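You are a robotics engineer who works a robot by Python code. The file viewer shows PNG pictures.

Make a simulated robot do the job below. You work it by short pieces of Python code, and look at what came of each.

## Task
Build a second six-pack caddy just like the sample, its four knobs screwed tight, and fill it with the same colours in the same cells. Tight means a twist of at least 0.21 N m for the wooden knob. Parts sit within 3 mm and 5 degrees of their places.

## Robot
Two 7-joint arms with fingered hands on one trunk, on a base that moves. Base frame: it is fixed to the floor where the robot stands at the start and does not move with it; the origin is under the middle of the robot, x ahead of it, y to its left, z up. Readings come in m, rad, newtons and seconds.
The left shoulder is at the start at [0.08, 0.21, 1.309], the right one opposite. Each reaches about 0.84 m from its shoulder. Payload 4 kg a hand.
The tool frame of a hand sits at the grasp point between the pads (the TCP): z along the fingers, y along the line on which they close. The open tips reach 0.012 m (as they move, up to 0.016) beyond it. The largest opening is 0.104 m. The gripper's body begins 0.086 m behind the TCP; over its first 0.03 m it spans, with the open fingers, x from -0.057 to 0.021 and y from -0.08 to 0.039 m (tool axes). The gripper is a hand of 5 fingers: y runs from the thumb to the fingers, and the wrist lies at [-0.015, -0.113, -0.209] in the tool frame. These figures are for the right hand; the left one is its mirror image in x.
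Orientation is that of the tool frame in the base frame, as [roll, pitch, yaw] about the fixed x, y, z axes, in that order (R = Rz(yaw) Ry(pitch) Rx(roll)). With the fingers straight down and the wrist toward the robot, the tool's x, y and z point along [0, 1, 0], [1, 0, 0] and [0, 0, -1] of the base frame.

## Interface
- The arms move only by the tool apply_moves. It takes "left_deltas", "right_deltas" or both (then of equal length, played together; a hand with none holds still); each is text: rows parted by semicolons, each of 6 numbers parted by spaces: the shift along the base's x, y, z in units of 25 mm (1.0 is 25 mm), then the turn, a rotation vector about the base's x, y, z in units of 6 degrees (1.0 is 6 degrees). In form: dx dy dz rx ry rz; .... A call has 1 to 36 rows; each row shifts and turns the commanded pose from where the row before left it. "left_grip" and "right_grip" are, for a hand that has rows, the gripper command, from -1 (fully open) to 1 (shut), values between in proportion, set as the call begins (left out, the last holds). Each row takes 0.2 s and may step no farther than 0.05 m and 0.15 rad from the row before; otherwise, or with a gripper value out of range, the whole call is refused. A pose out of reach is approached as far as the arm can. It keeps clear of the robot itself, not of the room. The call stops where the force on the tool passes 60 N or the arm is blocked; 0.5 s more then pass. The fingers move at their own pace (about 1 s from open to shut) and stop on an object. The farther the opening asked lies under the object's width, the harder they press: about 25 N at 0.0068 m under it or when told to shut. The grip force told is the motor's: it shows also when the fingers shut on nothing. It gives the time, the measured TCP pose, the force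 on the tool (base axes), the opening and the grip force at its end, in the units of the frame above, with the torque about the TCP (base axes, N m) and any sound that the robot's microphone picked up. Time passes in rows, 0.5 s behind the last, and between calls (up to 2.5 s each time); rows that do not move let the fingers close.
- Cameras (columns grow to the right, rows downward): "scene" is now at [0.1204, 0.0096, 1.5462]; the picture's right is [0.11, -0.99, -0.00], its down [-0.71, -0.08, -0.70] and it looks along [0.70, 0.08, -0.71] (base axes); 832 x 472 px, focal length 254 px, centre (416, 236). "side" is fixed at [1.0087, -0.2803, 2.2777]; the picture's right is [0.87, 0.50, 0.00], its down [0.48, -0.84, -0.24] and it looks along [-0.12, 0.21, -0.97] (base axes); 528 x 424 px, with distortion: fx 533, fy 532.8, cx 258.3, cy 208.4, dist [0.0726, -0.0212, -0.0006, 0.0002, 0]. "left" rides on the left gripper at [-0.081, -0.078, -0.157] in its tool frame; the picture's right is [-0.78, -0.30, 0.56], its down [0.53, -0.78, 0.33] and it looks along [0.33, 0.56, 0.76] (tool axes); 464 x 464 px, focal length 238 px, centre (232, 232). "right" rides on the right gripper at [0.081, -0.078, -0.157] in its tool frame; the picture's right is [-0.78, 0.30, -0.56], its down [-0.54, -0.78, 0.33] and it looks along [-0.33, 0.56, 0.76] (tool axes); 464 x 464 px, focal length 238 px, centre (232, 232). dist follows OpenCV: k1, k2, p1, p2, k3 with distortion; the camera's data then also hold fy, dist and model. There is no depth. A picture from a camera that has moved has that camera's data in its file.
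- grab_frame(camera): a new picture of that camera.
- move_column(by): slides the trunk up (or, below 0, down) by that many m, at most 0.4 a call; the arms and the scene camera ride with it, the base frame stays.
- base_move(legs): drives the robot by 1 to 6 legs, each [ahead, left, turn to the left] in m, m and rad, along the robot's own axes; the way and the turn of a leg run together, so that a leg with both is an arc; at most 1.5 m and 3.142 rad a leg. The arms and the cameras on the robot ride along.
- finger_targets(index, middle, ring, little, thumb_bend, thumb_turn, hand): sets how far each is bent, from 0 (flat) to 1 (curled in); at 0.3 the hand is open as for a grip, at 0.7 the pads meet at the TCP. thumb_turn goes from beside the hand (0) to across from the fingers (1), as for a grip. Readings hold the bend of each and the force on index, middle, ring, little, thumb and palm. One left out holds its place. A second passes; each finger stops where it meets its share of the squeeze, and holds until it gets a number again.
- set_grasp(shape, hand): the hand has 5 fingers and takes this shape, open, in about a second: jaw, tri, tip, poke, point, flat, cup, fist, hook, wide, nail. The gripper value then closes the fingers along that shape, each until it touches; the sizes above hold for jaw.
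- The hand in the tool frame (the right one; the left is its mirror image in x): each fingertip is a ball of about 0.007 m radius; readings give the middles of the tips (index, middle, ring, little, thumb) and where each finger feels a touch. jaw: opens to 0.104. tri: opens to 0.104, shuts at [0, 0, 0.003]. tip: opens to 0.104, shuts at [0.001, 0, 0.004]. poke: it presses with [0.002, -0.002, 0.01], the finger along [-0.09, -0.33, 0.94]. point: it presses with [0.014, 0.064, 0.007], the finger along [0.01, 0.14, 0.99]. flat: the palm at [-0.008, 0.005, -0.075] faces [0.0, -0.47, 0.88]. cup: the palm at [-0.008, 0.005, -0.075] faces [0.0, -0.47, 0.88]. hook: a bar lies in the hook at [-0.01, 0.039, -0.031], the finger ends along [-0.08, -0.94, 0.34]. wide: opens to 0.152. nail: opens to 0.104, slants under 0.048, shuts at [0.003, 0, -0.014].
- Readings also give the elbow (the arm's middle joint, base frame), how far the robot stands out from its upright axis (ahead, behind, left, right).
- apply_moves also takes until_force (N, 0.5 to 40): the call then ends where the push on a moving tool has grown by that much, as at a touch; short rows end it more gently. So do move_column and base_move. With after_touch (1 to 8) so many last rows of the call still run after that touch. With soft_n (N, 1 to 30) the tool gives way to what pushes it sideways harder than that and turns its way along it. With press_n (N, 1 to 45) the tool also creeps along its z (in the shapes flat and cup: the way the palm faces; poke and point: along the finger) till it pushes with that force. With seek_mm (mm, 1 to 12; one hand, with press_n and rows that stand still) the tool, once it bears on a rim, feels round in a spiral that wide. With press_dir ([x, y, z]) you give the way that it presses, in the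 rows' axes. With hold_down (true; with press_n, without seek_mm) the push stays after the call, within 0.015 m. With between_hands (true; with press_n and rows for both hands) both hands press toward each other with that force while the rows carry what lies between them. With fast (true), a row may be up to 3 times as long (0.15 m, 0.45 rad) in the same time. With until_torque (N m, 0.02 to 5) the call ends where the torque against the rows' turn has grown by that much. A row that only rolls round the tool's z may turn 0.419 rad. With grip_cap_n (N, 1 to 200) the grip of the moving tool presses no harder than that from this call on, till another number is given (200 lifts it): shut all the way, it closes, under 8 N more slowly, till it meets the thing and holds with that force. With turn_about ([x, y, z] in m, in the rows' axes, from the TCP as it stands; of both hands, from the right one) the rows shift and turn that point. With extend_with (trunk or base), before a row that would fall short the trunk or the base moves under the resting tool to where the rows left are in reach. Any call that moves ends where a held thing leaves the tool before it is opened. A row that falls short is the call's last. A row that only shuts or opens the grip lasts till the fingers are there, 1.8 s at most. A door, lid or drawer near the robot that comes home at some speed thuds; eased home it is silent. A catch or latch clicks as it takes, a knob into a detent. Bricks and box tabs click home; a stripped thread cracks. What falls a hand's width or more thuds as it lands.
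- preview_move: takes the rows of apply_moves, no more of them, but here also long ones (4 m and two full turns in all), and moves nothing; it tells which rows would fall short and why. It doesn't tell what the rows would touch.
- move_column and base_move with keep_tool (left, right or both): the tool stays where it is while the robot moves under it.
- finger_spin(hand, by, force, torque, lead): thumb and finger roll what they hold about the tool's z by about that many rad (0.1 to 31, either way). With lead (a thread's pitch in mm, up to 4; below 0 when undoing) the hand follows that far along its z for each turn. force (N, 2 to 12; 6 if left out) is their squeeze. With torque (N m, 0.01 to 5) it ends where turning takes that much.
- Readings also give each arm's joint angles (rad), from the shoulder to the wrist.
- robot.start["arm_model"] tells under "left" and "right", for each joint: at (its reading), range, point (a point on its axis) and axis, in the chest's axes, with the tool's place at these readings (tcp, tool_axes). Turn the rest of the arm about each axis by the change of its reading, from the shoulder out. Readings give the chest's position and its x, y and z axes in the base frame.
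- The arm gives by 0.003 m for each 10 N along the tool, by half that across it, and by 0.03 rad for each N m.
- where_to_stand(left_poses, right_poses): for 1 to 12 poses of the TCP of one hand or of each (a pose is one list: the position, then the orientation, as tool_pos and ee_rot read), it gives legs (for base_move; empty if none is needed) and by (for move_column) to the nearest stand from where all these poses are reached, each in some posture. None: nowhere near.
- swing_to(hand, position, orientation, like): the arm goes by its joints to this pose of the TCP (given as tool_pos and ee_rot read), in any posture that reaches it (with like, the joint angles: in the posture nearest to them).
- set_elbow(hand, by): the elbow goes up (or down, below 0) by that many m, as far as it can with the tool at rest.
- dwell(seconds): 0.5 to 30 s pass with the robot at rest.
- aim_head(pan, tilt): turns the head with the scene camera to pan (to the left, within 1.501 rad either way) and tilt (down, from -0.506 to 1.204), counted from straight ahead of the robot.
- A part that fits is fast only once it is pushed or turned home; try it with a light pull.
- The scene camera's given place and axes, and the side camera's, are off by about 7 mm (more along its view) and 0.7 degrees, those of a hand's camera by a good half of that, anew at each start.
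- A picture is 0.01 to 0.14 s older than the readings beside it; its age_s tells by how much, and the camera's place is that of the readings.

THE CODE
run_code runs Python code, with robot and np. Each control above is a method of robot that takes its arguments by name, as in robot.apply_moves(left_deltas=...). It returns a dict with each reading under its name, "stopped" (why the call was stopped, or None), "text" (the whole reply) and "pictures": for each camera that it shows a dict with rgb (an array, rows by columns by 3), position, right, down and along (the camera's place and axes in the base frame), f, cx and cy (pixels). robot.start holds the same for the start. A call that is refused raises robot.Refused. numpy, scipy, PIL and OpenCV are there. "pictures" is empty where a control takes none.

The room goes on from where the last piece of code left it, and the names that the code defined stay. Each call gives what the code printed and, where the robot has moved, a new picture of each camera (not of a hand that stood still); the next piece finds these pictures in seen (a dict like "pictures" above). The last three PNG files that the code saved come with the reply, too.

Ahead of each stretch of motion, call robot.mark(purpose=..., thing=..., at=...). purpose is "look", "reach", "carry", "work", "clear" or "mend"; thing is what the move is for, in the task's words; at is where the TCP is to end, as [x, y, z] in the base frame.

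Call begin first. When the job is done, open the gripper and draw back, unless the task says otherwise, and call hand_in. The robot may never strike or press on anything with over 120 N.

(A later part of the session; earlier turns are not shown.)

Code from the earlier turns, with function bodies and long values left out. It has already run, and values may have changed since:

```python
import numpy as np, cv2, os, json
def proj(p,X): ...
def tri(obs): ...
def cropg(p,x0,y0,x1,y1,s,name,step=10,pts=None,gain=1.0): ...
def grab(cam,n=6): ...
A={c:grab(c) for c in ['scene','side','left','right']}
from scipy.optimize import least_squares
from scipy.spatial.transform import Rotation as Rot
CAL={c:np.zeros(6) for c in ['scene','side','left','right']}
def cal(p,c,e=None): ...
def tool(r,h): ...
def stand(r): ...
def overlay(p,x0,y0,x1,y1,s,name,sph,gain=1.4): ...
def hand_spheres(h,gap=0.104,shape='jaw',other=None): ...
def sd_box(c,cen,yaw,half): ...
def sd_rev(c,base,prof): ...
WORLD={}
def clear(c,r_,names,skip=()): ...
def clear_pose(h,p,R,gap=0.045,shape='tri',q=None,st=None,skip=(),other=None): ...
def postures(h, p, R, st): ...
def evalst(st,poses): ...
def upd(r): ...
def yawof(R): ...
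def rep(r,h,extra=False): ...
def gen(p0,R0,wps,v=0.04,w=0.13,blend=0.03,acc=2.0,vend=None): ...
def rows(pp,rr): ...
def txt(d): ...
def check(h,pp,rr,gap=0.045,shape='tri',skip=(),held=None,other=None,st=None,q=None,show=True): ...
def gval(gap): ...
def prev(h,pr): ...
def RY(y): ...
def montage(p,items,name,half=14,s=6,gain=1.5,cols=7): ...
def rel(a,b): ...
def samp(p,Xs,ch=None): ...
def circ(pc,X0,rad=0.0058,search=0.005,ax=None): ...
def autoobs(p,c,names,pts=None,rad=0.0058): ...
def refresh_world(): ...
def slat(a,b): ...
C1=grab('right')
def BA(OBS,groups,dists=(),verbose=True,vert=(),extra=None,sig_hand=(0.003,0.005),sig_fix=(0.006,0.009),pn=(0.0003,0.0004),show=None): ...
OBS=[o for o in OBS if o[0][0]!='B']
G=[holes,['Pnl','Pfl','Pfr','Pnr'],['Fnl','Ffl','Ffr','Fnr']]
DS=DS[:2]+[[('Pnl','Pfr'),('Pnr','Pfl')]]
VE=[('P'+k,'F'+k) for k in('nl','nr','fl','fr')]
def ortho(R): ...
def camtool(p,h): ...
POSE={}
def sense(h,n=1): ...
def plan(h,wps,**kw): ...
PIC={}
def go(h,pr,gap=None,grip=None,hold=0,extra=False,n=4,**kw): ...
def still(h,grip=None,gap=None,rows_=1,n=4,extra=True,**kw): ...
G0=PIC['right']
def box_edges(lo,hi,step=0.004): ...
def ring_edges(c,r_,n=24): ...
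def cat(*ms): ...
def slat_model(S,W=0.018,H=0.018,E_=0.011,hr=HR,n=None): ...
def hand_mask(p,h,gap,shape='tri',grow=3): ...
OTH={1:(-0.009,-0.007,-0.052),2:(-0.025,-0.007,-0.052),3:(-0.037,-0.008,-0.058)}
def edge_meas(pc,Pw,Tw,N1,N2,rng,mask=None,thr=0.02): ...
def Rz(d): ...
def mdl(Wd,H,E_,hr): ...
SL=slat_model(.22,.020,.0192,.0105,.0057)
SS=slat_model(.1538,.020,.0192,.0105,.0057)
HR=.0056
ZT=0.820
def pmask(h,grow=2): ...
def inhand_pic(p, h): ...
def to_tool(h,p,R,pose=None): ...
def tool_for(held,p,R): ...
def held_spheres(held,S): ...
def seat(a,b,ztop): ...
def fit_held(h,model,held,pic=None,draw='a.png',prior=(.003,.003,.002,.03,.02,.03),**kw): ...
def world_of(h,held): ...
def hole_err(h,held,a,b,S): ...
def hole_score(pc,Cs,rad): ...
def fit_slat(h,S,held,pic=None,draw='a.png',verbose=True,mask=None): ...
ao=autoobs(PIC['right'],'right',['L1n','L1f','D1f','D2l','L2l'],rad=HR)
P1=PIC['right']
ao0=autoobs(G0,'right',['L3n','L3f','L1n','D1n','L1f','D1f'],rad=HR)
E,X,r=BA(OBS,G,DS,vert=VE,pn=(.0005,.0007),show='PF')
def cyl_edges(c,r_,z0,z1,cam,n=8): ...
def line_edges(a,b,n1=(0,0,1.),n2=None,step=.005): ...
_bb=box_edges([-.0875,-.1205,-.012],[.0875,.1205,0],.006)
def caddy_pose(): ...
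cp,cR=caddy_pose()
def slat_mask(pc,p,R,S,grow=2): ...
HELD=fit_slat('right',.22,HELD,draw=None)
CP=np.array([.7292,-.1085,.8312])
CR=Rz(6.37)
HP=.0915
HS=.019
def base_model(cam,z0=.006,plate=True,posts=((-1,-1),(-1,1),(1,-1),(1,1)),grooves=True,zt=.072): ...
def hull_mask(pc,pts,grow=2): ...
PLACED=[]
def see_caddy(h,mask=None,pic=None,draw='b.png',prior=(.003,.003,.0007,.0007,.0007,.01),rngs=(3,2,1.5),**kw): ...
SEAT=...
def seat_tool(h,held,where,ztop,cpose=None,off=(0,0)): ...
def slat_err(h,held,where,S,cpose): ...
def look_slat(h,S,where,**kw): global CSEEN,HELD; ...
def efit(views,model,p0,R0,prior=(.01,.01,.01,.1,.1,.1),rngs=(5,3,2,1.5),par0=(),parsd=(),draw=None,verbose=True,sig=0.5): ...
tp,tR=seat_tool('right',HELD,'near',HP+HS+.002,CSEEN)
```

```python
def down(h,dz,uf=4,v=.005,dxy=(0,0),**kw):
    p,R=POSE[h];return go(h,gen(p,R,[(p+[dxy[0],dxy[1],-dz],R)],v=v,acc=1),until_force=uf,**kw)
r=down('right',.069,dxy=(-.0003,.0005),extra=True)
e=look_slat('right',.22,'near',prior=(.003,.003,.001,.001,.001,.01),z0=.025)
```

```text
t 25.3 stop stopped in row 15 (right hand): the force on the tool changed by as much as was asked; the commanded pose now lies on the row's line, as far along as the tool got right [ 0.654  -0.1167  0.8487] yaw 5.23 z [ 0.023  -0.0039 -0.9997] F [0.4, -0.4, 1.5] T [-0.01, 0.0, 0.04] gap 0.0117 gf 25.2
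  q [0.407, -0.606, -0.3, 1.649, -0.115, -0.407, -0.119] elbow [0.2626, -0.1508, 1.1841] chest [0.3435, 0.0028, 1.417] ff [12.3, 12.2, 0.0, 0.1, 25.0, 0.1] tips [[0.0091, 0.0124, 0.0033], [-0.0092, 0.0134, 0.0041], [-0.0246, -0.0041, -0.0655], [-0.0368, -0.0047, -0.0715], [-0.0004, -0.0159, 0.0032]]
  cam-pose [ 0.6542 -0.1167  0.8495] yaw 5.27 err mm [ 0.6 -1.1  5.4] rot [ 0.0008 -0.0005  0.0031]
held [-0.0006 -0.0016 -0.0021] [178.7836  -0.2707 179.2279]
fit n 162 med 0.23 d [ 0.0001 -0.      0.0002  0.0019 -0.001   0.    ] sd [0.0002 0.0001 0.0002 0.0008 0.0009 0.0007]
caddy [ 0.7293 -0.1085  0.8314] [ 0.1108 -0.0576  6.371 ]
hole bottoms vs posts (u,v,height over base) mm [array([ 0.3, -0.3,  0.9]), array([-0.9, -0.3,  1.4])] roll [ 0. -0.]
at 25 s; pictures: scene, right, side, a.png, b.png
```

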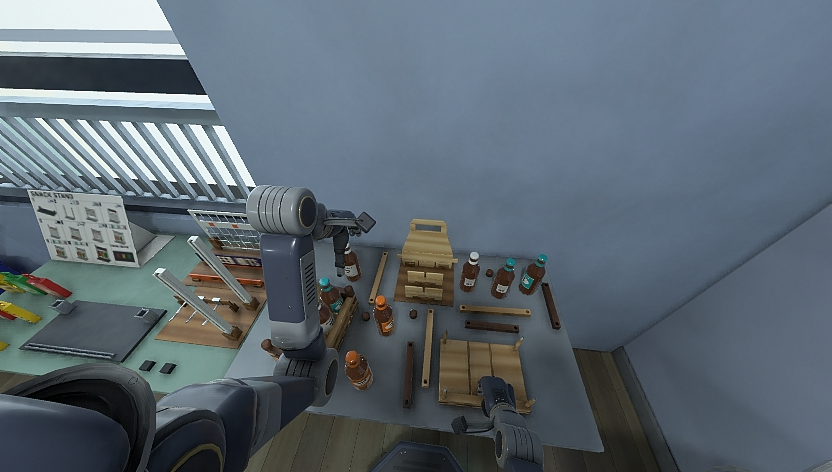

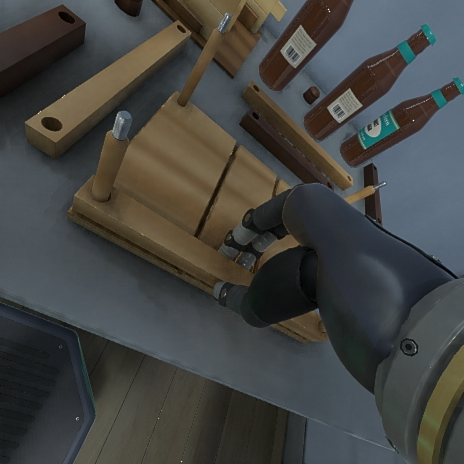

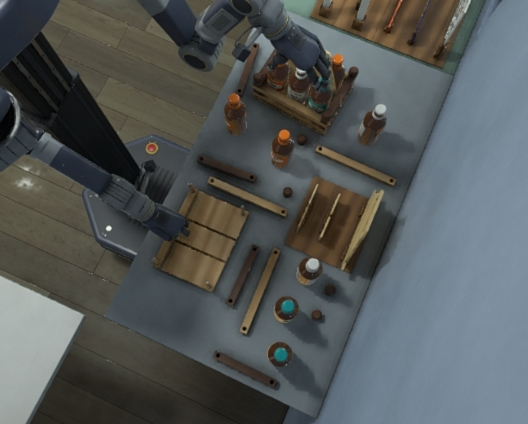

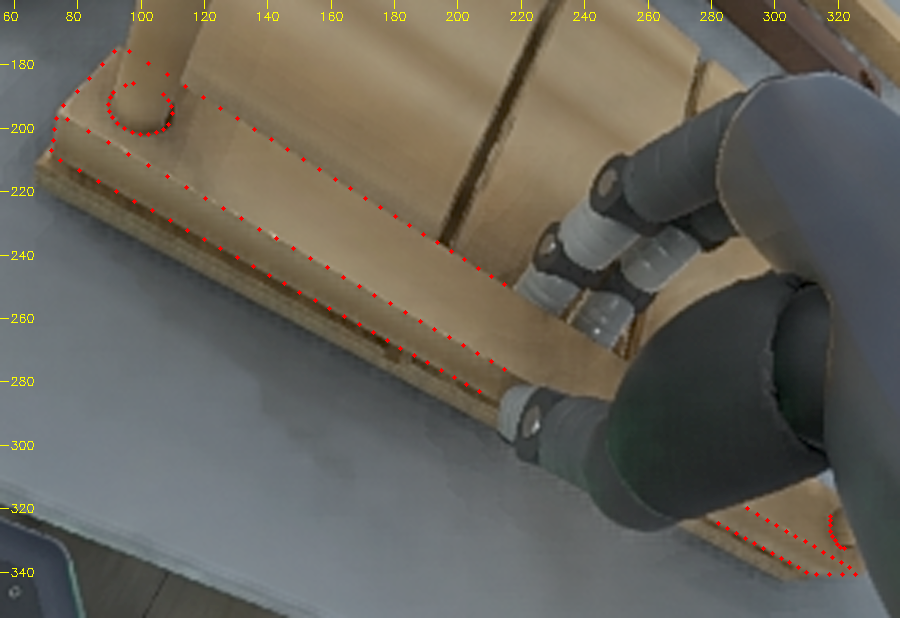

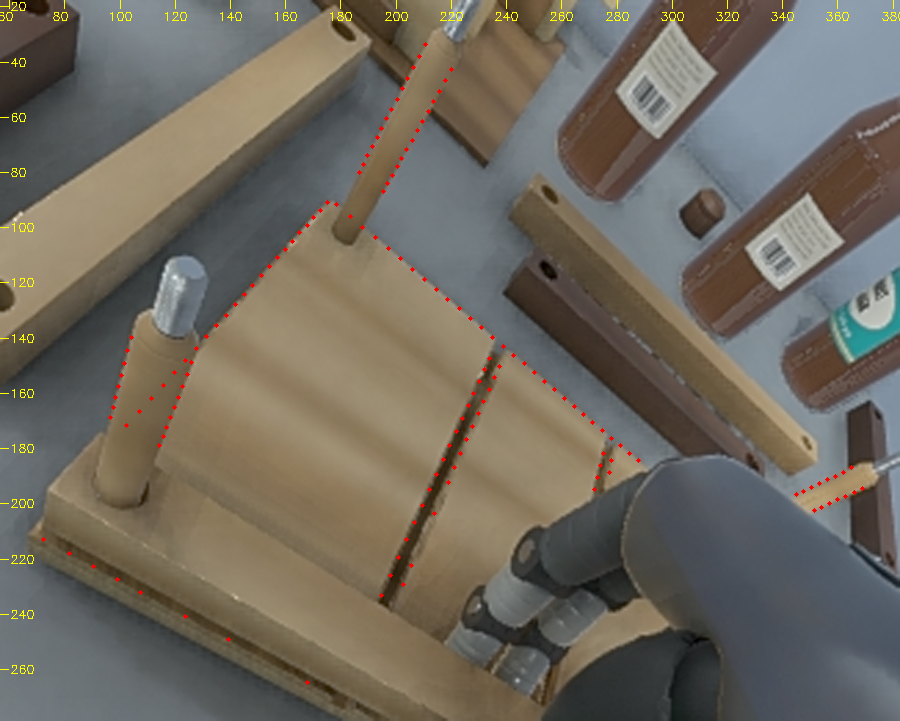

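```python
PLACED.append((.22,SEAT['near'][0]+[0,0,HS],SEAT['near'][1]))
for n in ['Pnl','Pnr','Pfl','Pfr']: WORLD[n]=('rev',[X[n][0],X[n][1],ZT],np.array([[.005,0],[.005,.088],[.003,.089],[.003,.103],[0,.103]]))
c,y=slat('L1n','L1f');d=Rz(y)[:,0];print(c,y)
for o in(-.05,-.04,-.03,-.02,-.01,0,.01,.02,.03,.04):
    print(o,[clear_pose('right',[*(c+o*d)[:2],.837],Rot.from_rotvec(-d*np.radians(t)).as_matrix()@RY(y+90),.04,other=OTH)[0] for t in(0,5)])
```

```text
[0.7776 0.0584 0.8397] 5.680503479923585
-0.05 [(0.016, 'Pfl', 'palm'), (0.021, 'Pfl', 'palm')]
-0.04 [(0.009, 'Pfl', 'palm'), (0.014, 'Pfl', 'palm')]
-0.03 [(0.002, 'Pfl', 'palm'), (0.008, 'Pfl', 'palm')]
-0.02 [(-0.003, 'Pfl', 'palm'), (0.004, 'Pfl', 'palm')]
-0.01 [(-0.005, 'Pfl', 'palm'), (0.002, 'Pfl', 'palm')]
0 [(-0.004, 'Pfl', 'palm'), (0.003, 'Pfl', 'palm')]
0.01 [(-0.004, 'Pfl', 'th'), (-0.0, 'Pfl', 'th')]
0.02 [(-0.003, 'Pfl', 'th'), (0.001, 'Pfl', 'th')]
0.03 [(0.004, 'Pfl', 'th'), (0.006, 'Pfl', 'th')]
0.04 [(0.012, 'Pfl', 'th'), (0.014, 'Pfl', 'th')]
at 25 s; pictures: none, as the robot has not moved
```

```python
def release_and(h,wps,gap=.04,skip=(),lead=2,shape='tri',run=True,**kw):
    pp,rr=plan(h,wps,**kw);cl,_=check(h,pp,rr,gap=gap,other=OTH,skip=skip,shape=shape)
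    pp=np.vstack([np.tile(pp[0],(lead,1)),pp]);rr=Rot.from_quat(np.vstack([np.tile(rr[0].as_quat(),(lead,1)),rr.as_quat()]))
    return (pp,rr),cl
g=c+.04*d;p0,R0=POSE['right']
pr,cl=release_and('right',[(p0+[0,0,.07],R0),([.72,-.06,.965],RY(40)),([g[0],g[1],.95],RY(y+90)),([g[0],g[1],.885],RY(y+90))],blend=.03)
if cl>.005:
    robot.mark(purpose='reach',thing='second long slat',at=[float(g[0]),float(g[1]),0.837])
    r=go('right',pr,gap=.04,extra=True)
    pS,RS,_=efit([(cal(PIC['right'],'right'),hand_mask(PIC['right'],'right',.04))],SL,c,Rz(y),prior=(.003,.003,.001,.001,.001,.02),draw=['a.png']);print(pS,c)
```

```text
rows 17 ikerr 0.000 marg 0.50 q_end [-0.1   0.54 -0.32  0.8   0.84 -1.17 -1.46] [(0.015, 'Pfl', 'th', 17), (0.056, 'Pnr', 'palm', 1), (0.061, 'O2', 'f1', 16), (0.084, 'Pnl', 'th', 5)]
t 30.6 stop None right [0.8188 0.0641 0.8827] yaw 95.88 z [ 0.0036 -0.0053 -1.    ] F [0.5, 0.0, 0.3] T [0.01, 0.0, -0.01] gap 0.0396 gf 0.1
  q [-0.11, 0.527, -0.305, 0.812, 0.819, -1.168, -1.457] elbow [0.5778, -0.1768, 1.1489] chest [0.346, 0.0036, 1.4178] ff [0.1, 0.1, 0.1, 0.0, 0.0, 0.0] tips [[0.0085, 0.0274, 0.0045], [-0.0091, 0.0269, 0.0039], [-0.0252, -0.0077, -0.0547], [-0.0356, -0.0085, -0.0621], [-0.0013, -0.028, 0.0032]]
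  cam-pose [0.818  0.0643 0.8832] yaw 95.92 err mm [ 0.6  1.9 -1.8] rot [-0.0005 -0.0019  0.0041]
fit n 170 med 0.09 d [-0.0007  0.0013 -0.0008  0.0002  0.0001  0.0003] sd [0.0002 0.0002 0.0006 0.001  0.001  0.0008]
[0.7767 0.0596 0.839 ] [0.7776 0.0584 0.8397]
at 31 s; pictures: scene, right, side, a.png
```

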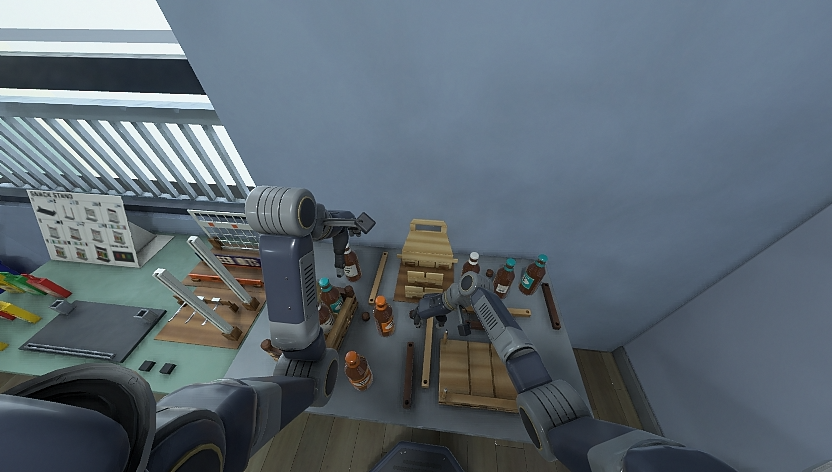

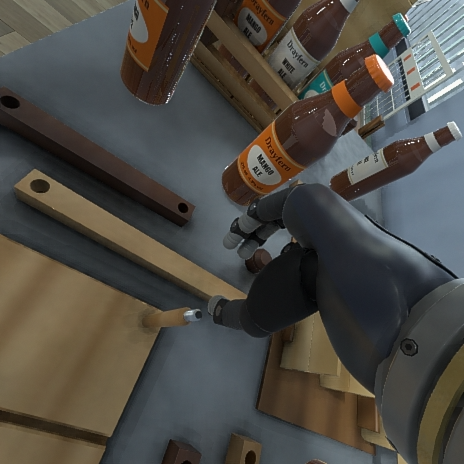

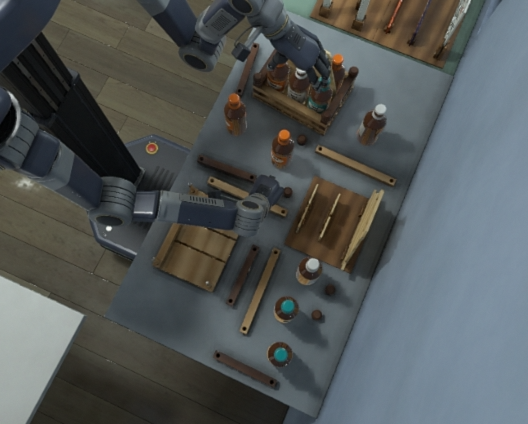

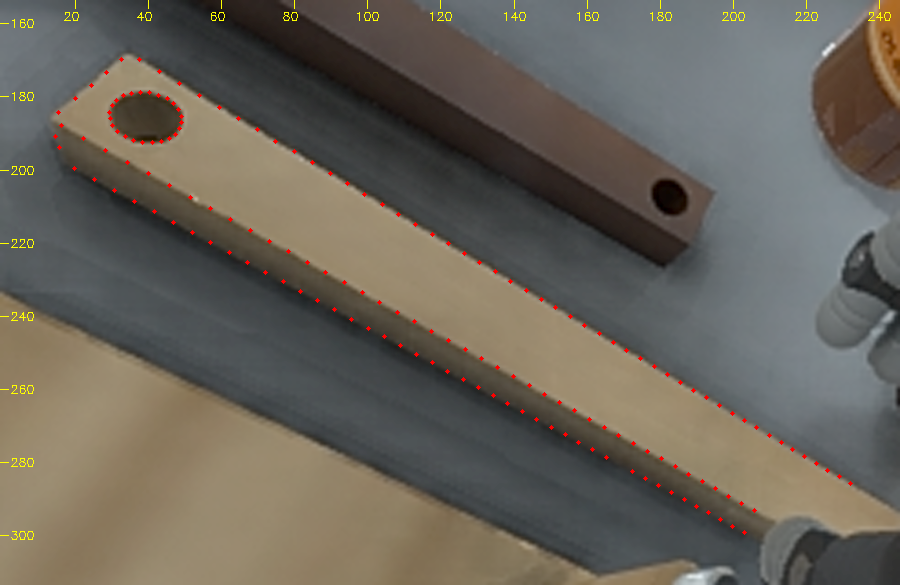

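```python
def grip_slat(h,pS,RS,off,yaw,S,guard=True,z=.8360,yawb=0):
    global HELD
    g=pS+off*RS[:,0];pr=plan(h,[([g[0],g[1],z],RY(yaw+yawb))],v=.005 if guard else .02,acc=1 if guard else 2)
    r=go(h,pr,**(dict(until_force=3) if guard else {}))
    if r['stopped'] or abs(r[h+'_ft_force'][2])>3: return False
    h0=to_tool(h,pS,RS);r=still(h,grip=1);HELD=fit_slat(h,S,h0);return True
ok=grip_slat('right',pS,RS,.04,y+90,.22)
if ok:
    HELD=(HELD[0],HELD[1]);tp,tR=tool_for(HELD,CP+CR@(SEAT['far'][0]+[0,0,HP+HS+.008]),CR@Rz(-90));print(tp,yawof(tR))
    p0,R0=POSE['right']
    pr=plan('right',[(p0+[0,.004,.125],R0,.025),([.815,-.04,.975],RY(62)),(tp+[0,0,.022],tR),(tp,tR,.012)],blend=.025,v=.03,w=.10,acc=3)
    check('right',*pr,gap=.015,held=held_spheres(HELD,.22),other=OTH);prev('right',pr)
```

```text
t 33.3 stop None right [0.8172 0.0617 0.8356] yaw 95.71 z [ 0.0021 -0.0014 -1.    ] F [0.2, -0.5, 0.7] T [-0.03, 0.03, 0.01] gap 0.0396 gf 0.0
  cam-pose [0.8152 0.0607 0.8365] yaw 95.63 err mm [-1.3 -2.9  0.5] rot [-0.0024 -0.0038 -0.0009]
t 35.0 stop None right [0.8173 0.0616 0.8356] yaw 95.71 z [ 0.0031 -0.0013 -1.    ] F [0.9, 0.0, -0.2] T [-0.02, -0.04, -0.03] gap 0.0127 gf 24.9
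  q [-0.152, 0.565, -0.279, 0.586, 0.885, -1.037, -1.599] elbow [0.5849, -0.1707, 1.1566] chest [0.3462, 0.0037, 1.4177] ff [10.5, 13.8, 0.0, 0.0, 24.2, 0.0] tips [[0.0089, 0.0112, 0.0047], [-0.0075, 0.012, 0.0043], [-0.0252, -0.0061, -0.0578], [-0.0366, -0.0078, -0.0661], [0.0006, -0.0173, 0.0032]]
  cam-pose [0.8153 0.0606 0.8364] yaw 95.64
fit n 158 med 0.09 d [-0.0006 -0.0025 -0.0014 -0.0293  0.0219 -0.019 ] sd [0.0003 0.0002 0.0005 0.0044 0.0055 0.0027]
held [ 0.039  -0.0003 -0.0012] [ 178.4723   -1.4535 -179.7326]
[ 0.8104 -0.1387  0.9495] 6.637418451800035
rows 25 ikerr 0.000 marg 0.59 q_end [ 0.14 -0.09 -0.16  1.71 -0.05 -0.95  0.01] [(0.005, 'Pfl', 'held', 25), (0.005, 'Pfr', 'held', 25), (0.043, 'Pnl', 'held', 1), (0.044, 'v1', 'held', 1)]
every row is in reach
at 35 s; pictures: scene, right, side, a.png
```

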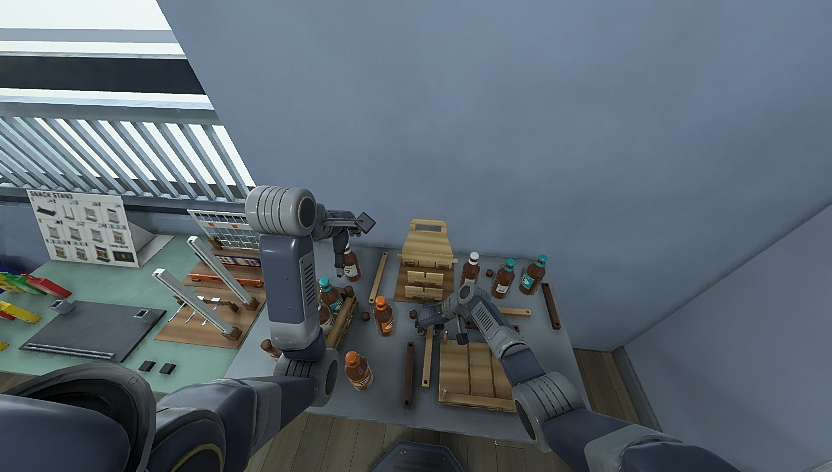

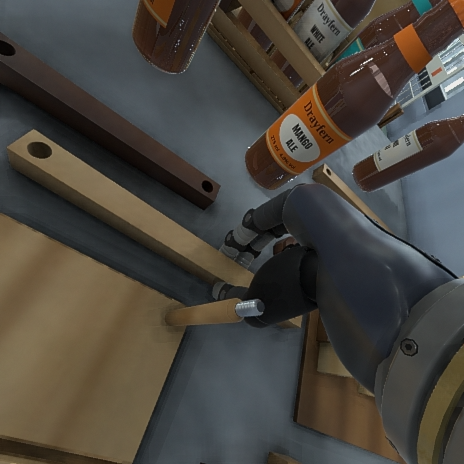

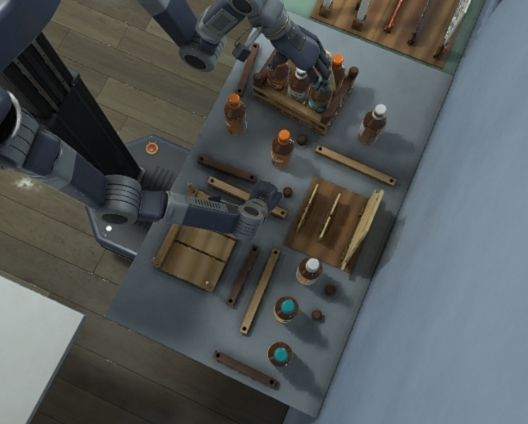

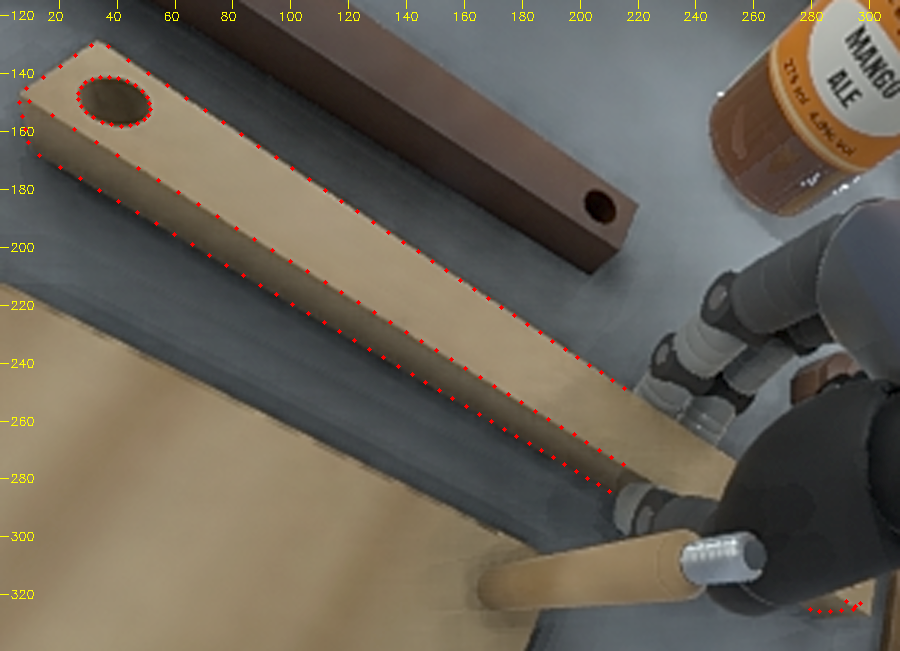

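```python
def fit_slat(h,S,held,pic=None,draw='a.png',verbose=True,mask=None,prior=(.003,.003,.001,.03,.005,.04)):
    pic=pic or PIC[h];pc=inhand_pic(pic,h);p,R=held;model=SL if S>.2 else SS
    ends=[p+R@[s*S/2,0,0] for s in(-1,1)];k=int(np.argmax([e[0]*(1 if h=='right' else -1) for e in ends]));e=ends[k]
    gx,gy=np.meshgrid(np.arange(-.006,.0061,.0007),np.arange(-.02,.0201,.0007));Cs=e+np.stack([gx.ravel(),gy.ravel(),0*gx.ravel()],1);e2=Cs[hole_score(pc,Cs,HR).argmax()]
    piv=p-R[:,0]*(p@R[:,0]);a=np.arctan2((e2-piv)[1],(e2-piv)[0])-np.arctan2((e-piv)[1],(e-piv)[0]);Q=Rot.from_euler('z',a).as_matrix()
    p=piv+Q@(p-piv);R=Q@R
    p,R,_=efit([(pc,pmask(h) if mask is None else mask)],model,p,R,prior=prior,rngs=(4,3,2,1.5),draw=[draw] if draw else None,verbose=verbose)
    print('held',p,Rot.from_matrix(R).as_euler('xyz',True));return p,R
h0=to_tool('right',pS,RS)
HELD=fit_slat('right',.22,h0,prior=(.003,.003,.001,.03,.001,.04))
tp,tR=tool_for(HELD,CP+CR@(SEAT['far'][0]+[0,0,HP+HS+.010]),CR@Rz(-90));print(tp,yawof(tR))
p0,R0=POSE['right']
pr=plan('right',[(p0+[0,.004,.125],R0,.025),([.815,-.04,.98],RY(62)),(tp+[0,0,.025],tR),(tp,tR,.012)],blend=.025,v=.03,w=.10,acc=3)
robot.mark(purpose='carry',thing='long slat onto the far posts',at=[float(tp[0]),float(tp[1]),0.849])
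r=go('right',pr,extra=True)
HELD=fit_slat('right',.22,HELD,prior=(.003,.003,.002,.03,.05,.04));CSEEN=see_caddy('right',slat_mask(inhand_pic(PIC['right'],'right'),*HELD,.22),prior=(.003,.003,.001,.001,.001,.01));slat_err('right',HELD,'far',.22,CSEEN)
```

```text
fit n 160 med 0.09 d [-0.0007 -0.0036  0.0005 -0.0286  0.     -0.0279] sd [0.0001 0.0001 0.0003 0.0043 0.001  0.0008]
held [ 0.0391 -0.0012 -0.0033] [ 178.5325   -0.2145 -179.1493]
[ 0.8118 -0.1386  0.9486] 7.220973994681224
t 40.5 stop None right [ 0.814 -0.138  0.949] yaw 7.57 z [ 0.0268  0.0076 -0.9996] F [0.0, -0.7, -0.5] T [0.04, -0.03, 0.02] gap 0.0098 gf 25.4
  q [0.126, -0.084, -0.133, 1.703, 0.01, -0.946, -0.03] elbow [0.3975, -0.2015, 1.1216] chest [0.3453, 0.0034, 1.419] ff [10.0, 14.7, 0.0, 0.1, 24.8, 0.1] tips [[0.0102, 0.0101, 0.0034], [-0.0054, 0.0111, 0.0043], [-0.0253, -0.0039, -0.0657], [-0.0374, -0.0045, -0.0708], [0.0006, -0.0173, 0.0032]]
  cam-pose [ 0.8137 -0.1383  0.949 ] yaw 7.41 err mm [1.9 0.4 0.3] rot [ 0.0064 -0.0024  0.0034]
fit n 139 med 0.14 d [-0.0072  0.0003 -0.0016  0.0001 -0.1046 -0.061 ] sd [0.0005 0.0002 0.0003 0.0049 0.0064 0.003 ]
held [ 0.0463 -0.0036 -0.0016] [ 178.7026    5.8618 -179.2471]
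fit n 184 med 0.23 d [-0.     -0.0005  0.0001 -0.0013  0.0002 -0.0046] sd [0.0001 0.0001 0.0002 0.0009 0.0009 0.0007]
caddy [ 0.7293 -0.109   0.8313] [-0.074   0.0093  6.1061]
hole bottoms vs posts (u,v,height over base) mm [array([-1.3,  5.6, 89.6]), array([  0.1,   6.7, 111.2])] roll [ 0.35 -5.73]
at 40 s; pictures: scene, right, side, a.png, b.png
```

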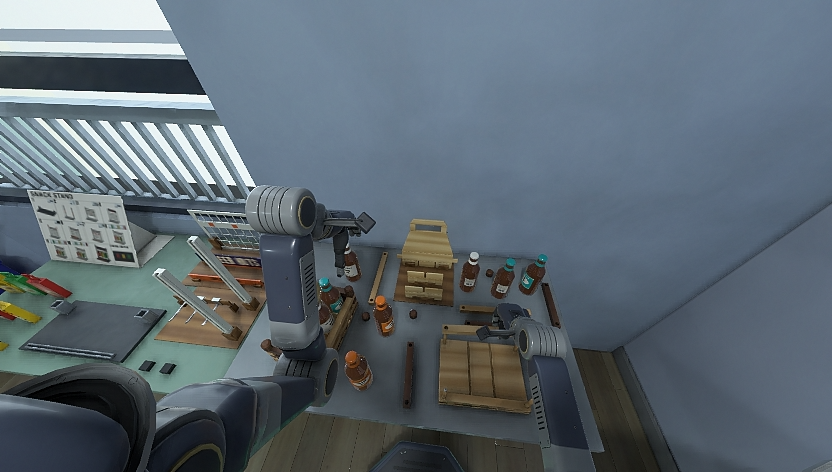

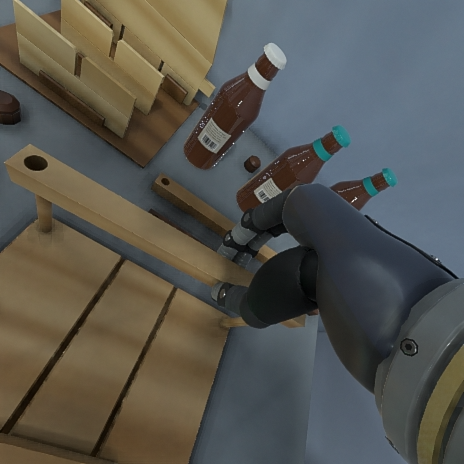

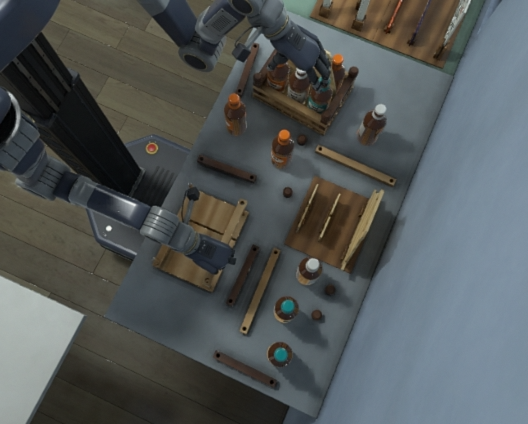

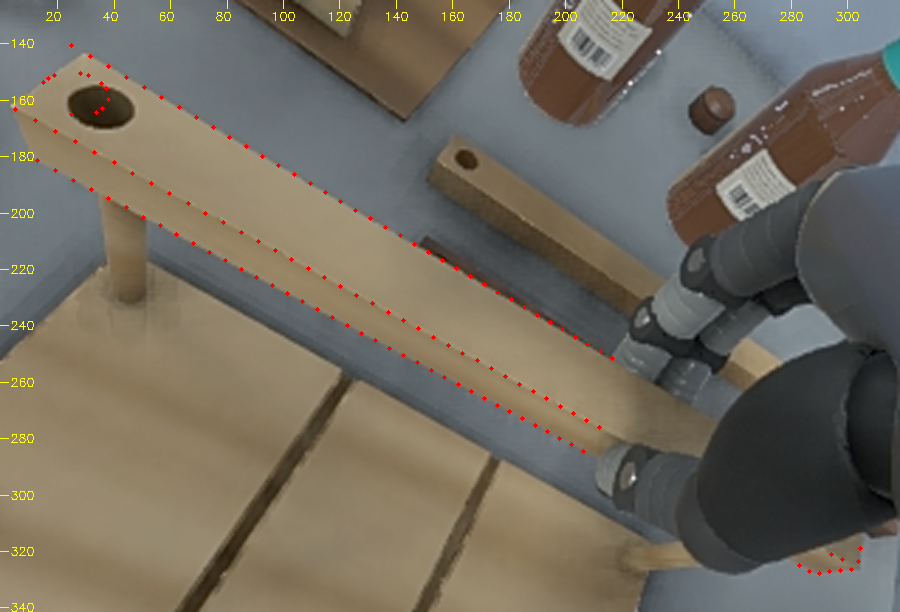

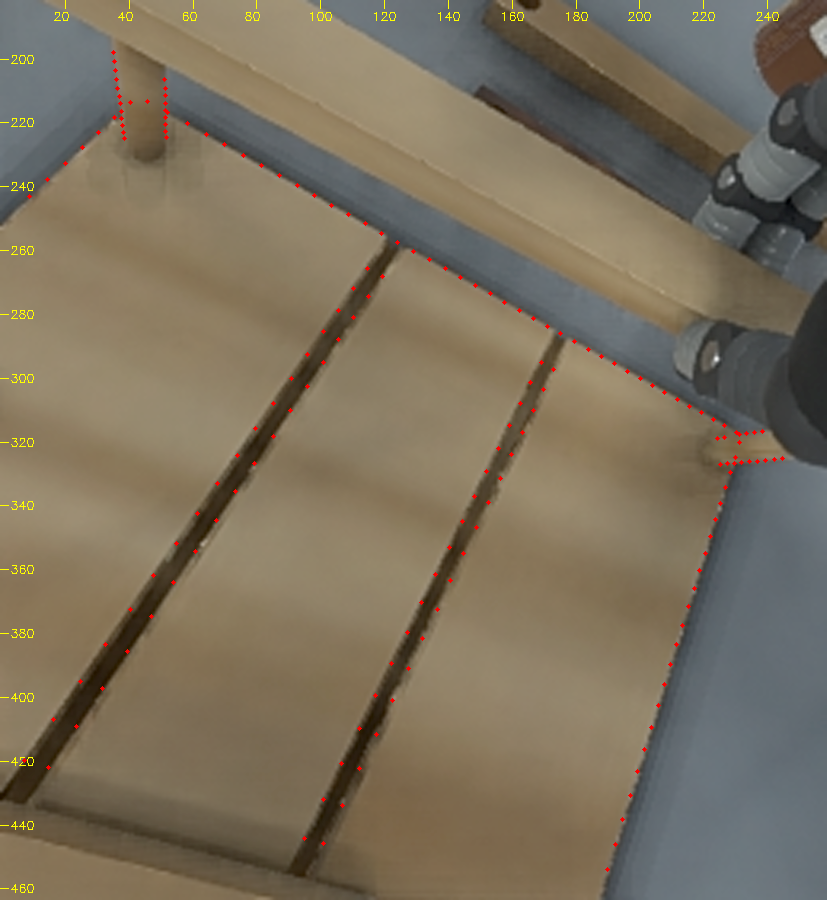

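```python
def fit_slat(h,S,held,pic=None,draw='a.png',verbose=True,mask=None,prior=(.002,.002,.001,.03,.03,.04),pitch=True):
    pic=pic or PIC[h];pc=inhand_pic(pic,h);p,R=held;model=SL if S>.2 else SS
    ends=[p+R@[s*S/2,0,0] for s in(-1,1)];k=int(np.argmax([e[0]*(1 if h=='right' else -1) for e in ends]));e=ends[k]
    piv=np.array([0,0,.003]);L=np.linalg.norm(e-piv)
    ga,gb=np.meshgrid(np.arange(-.15,.151,.0007/L),np.arange(-.17,.171,.0007/L) if pitch else [0.]);Q=Rot.from_rotvec(np.stack([0*ga.ravel(),gb.ravel(),ga.ravel()],1));Cs=piv+Q.apply(e-piv)
    sc=hole_score(pc,Cs,HR)-.3*gb.ravel()**2/.17**2;Q=Q[int(sc.argmax())].as_matrix();p=piv+Q@(p-piv);R=Q@R
    p,R,_=efit([(pc,pmask(h) if mask is None else mask)],model,p,R,prior=prior,rngs=(4,3,2,1.5),draw=[draw] if draw else None,verbose=verbose)
    print('held',p,Rot.from_matrix(R).as_euler('xyz',True));return p,R
HG=(np.array([.0391,-.0012,-.0033]),Rot.from_euler('xyz',[178.53,-.21,-179.15],True).as_matrix())
HELD=fit_slat('right',.22,HG);slat_err('right',HELD,'far',.22,CSEEN)
SD=cal(grab('side'),'side');SC=cal(grab('scene'),'scene')
p,R=world_of('right',HELD);e=p+R@[-.11,0,0]
obs=[]
for pc in(SD,SC,cal(PIC['right'],'right')):
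    Xc,s=circ(pc,e,HR);obs.append((pc,*proj(pc,Xc)));print(Xc,s)
print('tri',tri(obs),'fit',e)
cropg(SD,190,185,265,295,8,'c.png',10,gain=1.4,pts=proj(SD,[e,p+R@[.11,0,0]]))
```

```text
fit n 163 med 0.10 d [-0.0009 -0.0001 -0.0011 -0.0026 -0.016  -0.0179] sd [0.0003 0.0001 0.0002 0.0047 0.0044 0.0021]
held [ 0.0402 -0.0027  0.0001] [178.4355   4.0234 179.9791]
hole bottoms vs posts (u,v,height over base) mm [array([-1.8,  0.4, 91.2]), array([  2.8,   0.9, 106. ])] roll [ 0.08 -3.91]
[0.7913 0.0121 0.9413] 0.794666307805544
[0.7922 0.0113 0.9413] 0.9213714865715307
[0.792  0.01   0.9413] 0.9616889417242536
tri (array([0.7919, 0.0112, 0.9415]), [array([0. , 0.4]), array([0. , 0.1]), array([-1.9, -1.3])]) fit [0.792  0.0101 0.9413]
at 40 s; pictures: a.png, c.png
```

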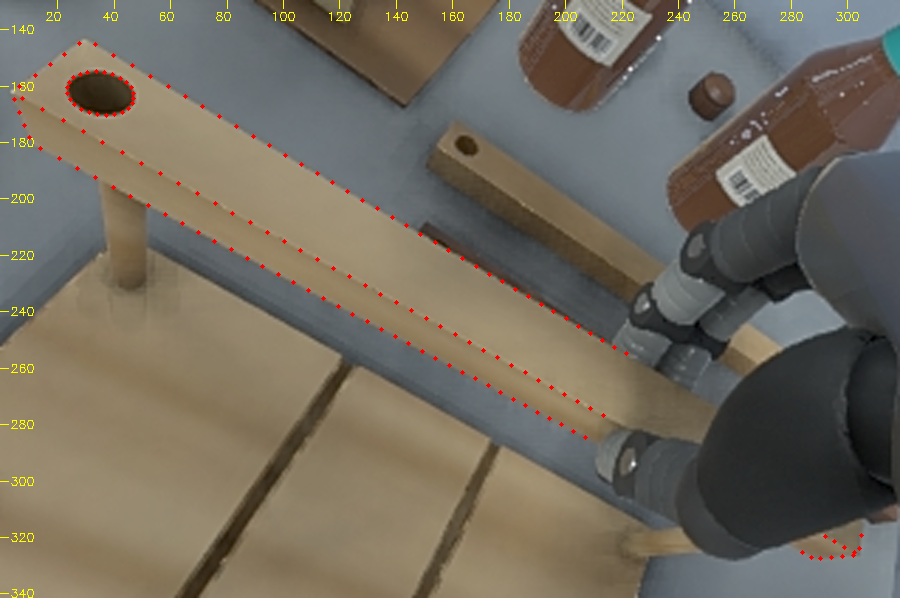

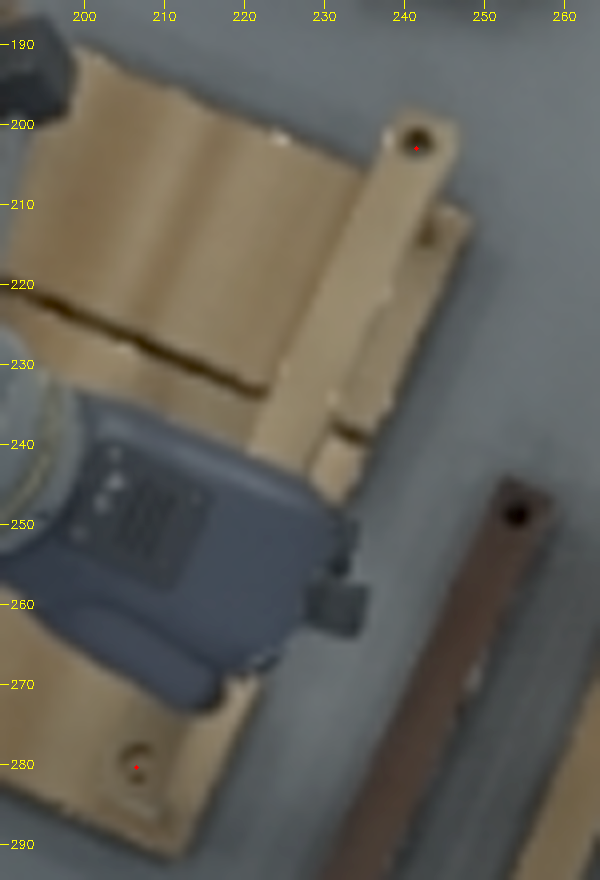

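```python
PR=(.003,.003,.001,.001,.001,.01)
tp,tR=seat_tool('right',HELD,'far',HP+HS+.002,CSEEN,off=(0,-.0005))
r=go('right',plan('right',[(tp,tR)],v=.004,w=.02,acc=1),until_force=4)
e=look_slat('right',.22,'far',prior=PR)
def crosscheck(h,S,cams=('side','scene')):
    p,R=world_of(h,HELD)
    for c_ in cams:
        pc=cal(grab(c_,3),c_)
        for s in(-1,1):
            e_=p+R@[s*S/2,0,0];Xc,sc=circ(pc,e_,HR,search=.004)
            if sc>.6: print(c_,s,'hole in caddy frame',CR.T@(Xc-CP),'score %.2f'%sc)
crosscheck('right',.22)
```

```text
t 42.2 stop None right [ 0.8127 -0.1415  0.9421] yaw 5.88 z [ 0.0142  0.0718 -0.9973] F [-0.3, -0.4, -0.4] T [-0.06, 0.03, 0.07] gap 0.0111 gf 24.8
  cam-pose [ 0.8128 -0.1392  0.9429] yaw 5.74 err mm [0.1 1.8 1.7] rot [-0.0009  0.0013 -0.006 ]
held [ 0.0394 -0.0021  0.0015] [ 178.2203    6.1875 -179.5469]
fit n 171 med 0.22 d [ 0.0003  0.0013  0.0015 -0.0009 -0.     -0.0036] sd [0.0001 0.0001 0.0002 0.0009 0.0009 0.0008]
caddy [ 0.7294 -0.1072  0.8327] [-0.052  -0.0016  6.161 ]
hole bottoms vs posts (u,v,height over base) mm [array([ 2.4, -2.2, 88.3]), array([-1.1, -2. , 96.5])] roll [-0.32 -2.2 ]
side -1 hole in caddy frame [0.0792 0.1087 0.1087] score 0.85
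scene -1 hole in caddy frame [0.0796 0.1086 0.1087] score 0.94
at 42 s; pictures: scene, right, side, a.png, b.png
```

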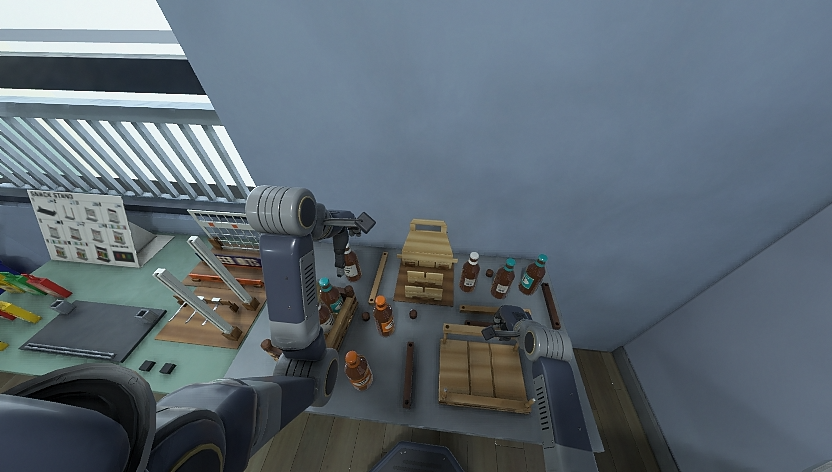

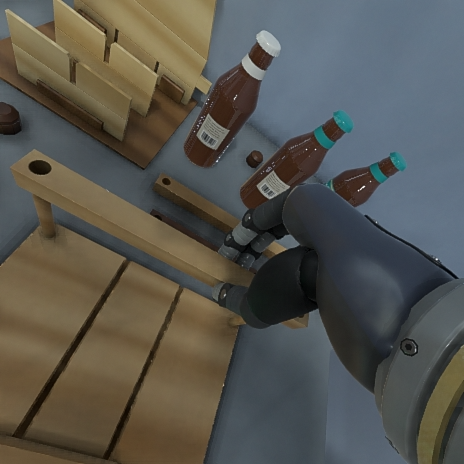

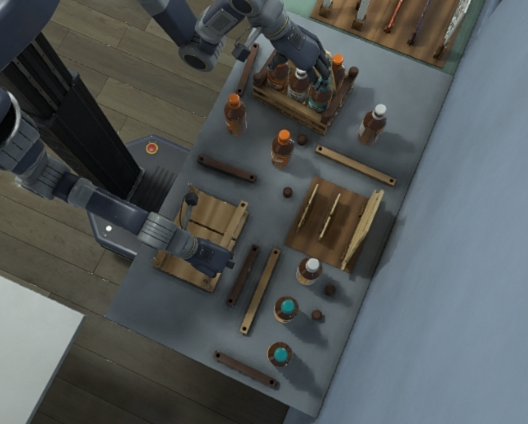

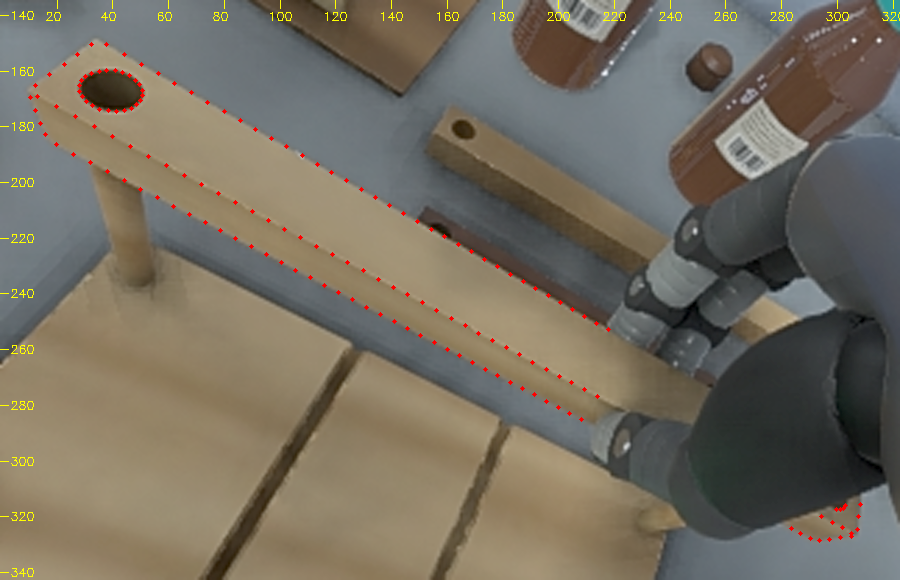

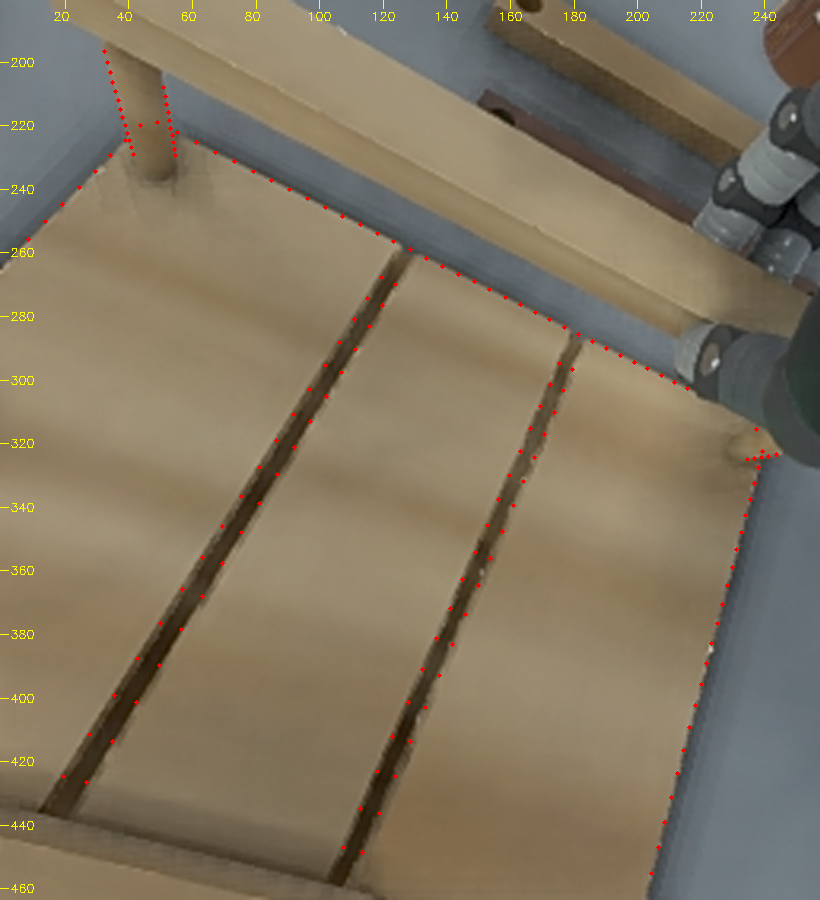

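```python
tp,tR=seat_tool('right',HELD,'far',HP+HS-.001,CSEEN,off=(0,-.0003))
p0,R0=POSE['right']
r=go('right',plan('right',[(np.array([tp[0],tp[1],tp[2]+.002]),tR,.003),(tp-[0,0,.025],tR,.005)],w=.02,blend=.001,acc=1),until_force=4,extra=True)
e=look_slat('right',.22,'far',prior=PR,zt=.06)
```

```text
t 44.4 stop stopped in row 8 (right hand): the force on the tool changed by as much as was asked; the commanded pose now lies on the row's line, as far along as the tool got right [ 0.8128 -0.1386  0.9262] yaw 6.64 z [ 0.0163  0.1125 -0.9935] F [-0.9, -0.6, -0.1] T [-0.01, -0.01, 0.11] gap 0.0111 gf 25.3
  q [0.159, -0.093, -0.084, 1.623, 0.182, -0.867, -0.127] elbow [0.3928, -0.1947, 1.1193] chest [0.3451, 0.0034, 1.419] ff [9.5, 14.6, 0.0, 0.0, 24.8, 0.1] tips [[0.0094, 0.0125, 0.003], [-0.0087, 0.0108, 0.0027], [-0.0253, -0.0039, -0.0657], [-0.0374, -0.0045, -0.0708], [0.0009, -0.0178, 0.0031]]
  cam-pose [ 0.8124 -0.1382  0.9266] yaw 6.50 err mm [-0.2 -0.1 12.1] rot [-0.0003  0.0015 -0.002 ]
held [ 0.0397 -0.0016  0.0011] [ 178.4319    5.5979 -178.6879]
fit n 162 med 0.25 d [-0.0006  0.0012  0.0012 -0.0012 -0.     -0.0075] sd [0.0001 0.0001 0.0003 0.0009 0.001  0.001 ]
caddy [ 0.7285 -0.1074  0.8324] [-0.0706 -0.0016  5.9392]
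hole bottoms vs posts (u,v,height over base) mm [array([ 2.7,  0.4, 79.6]), array([-0.1,  0.4, 77. ])] roll [0.03 0.61]
at 44 s; pictures: scene, right, side, a.png, b.png
```

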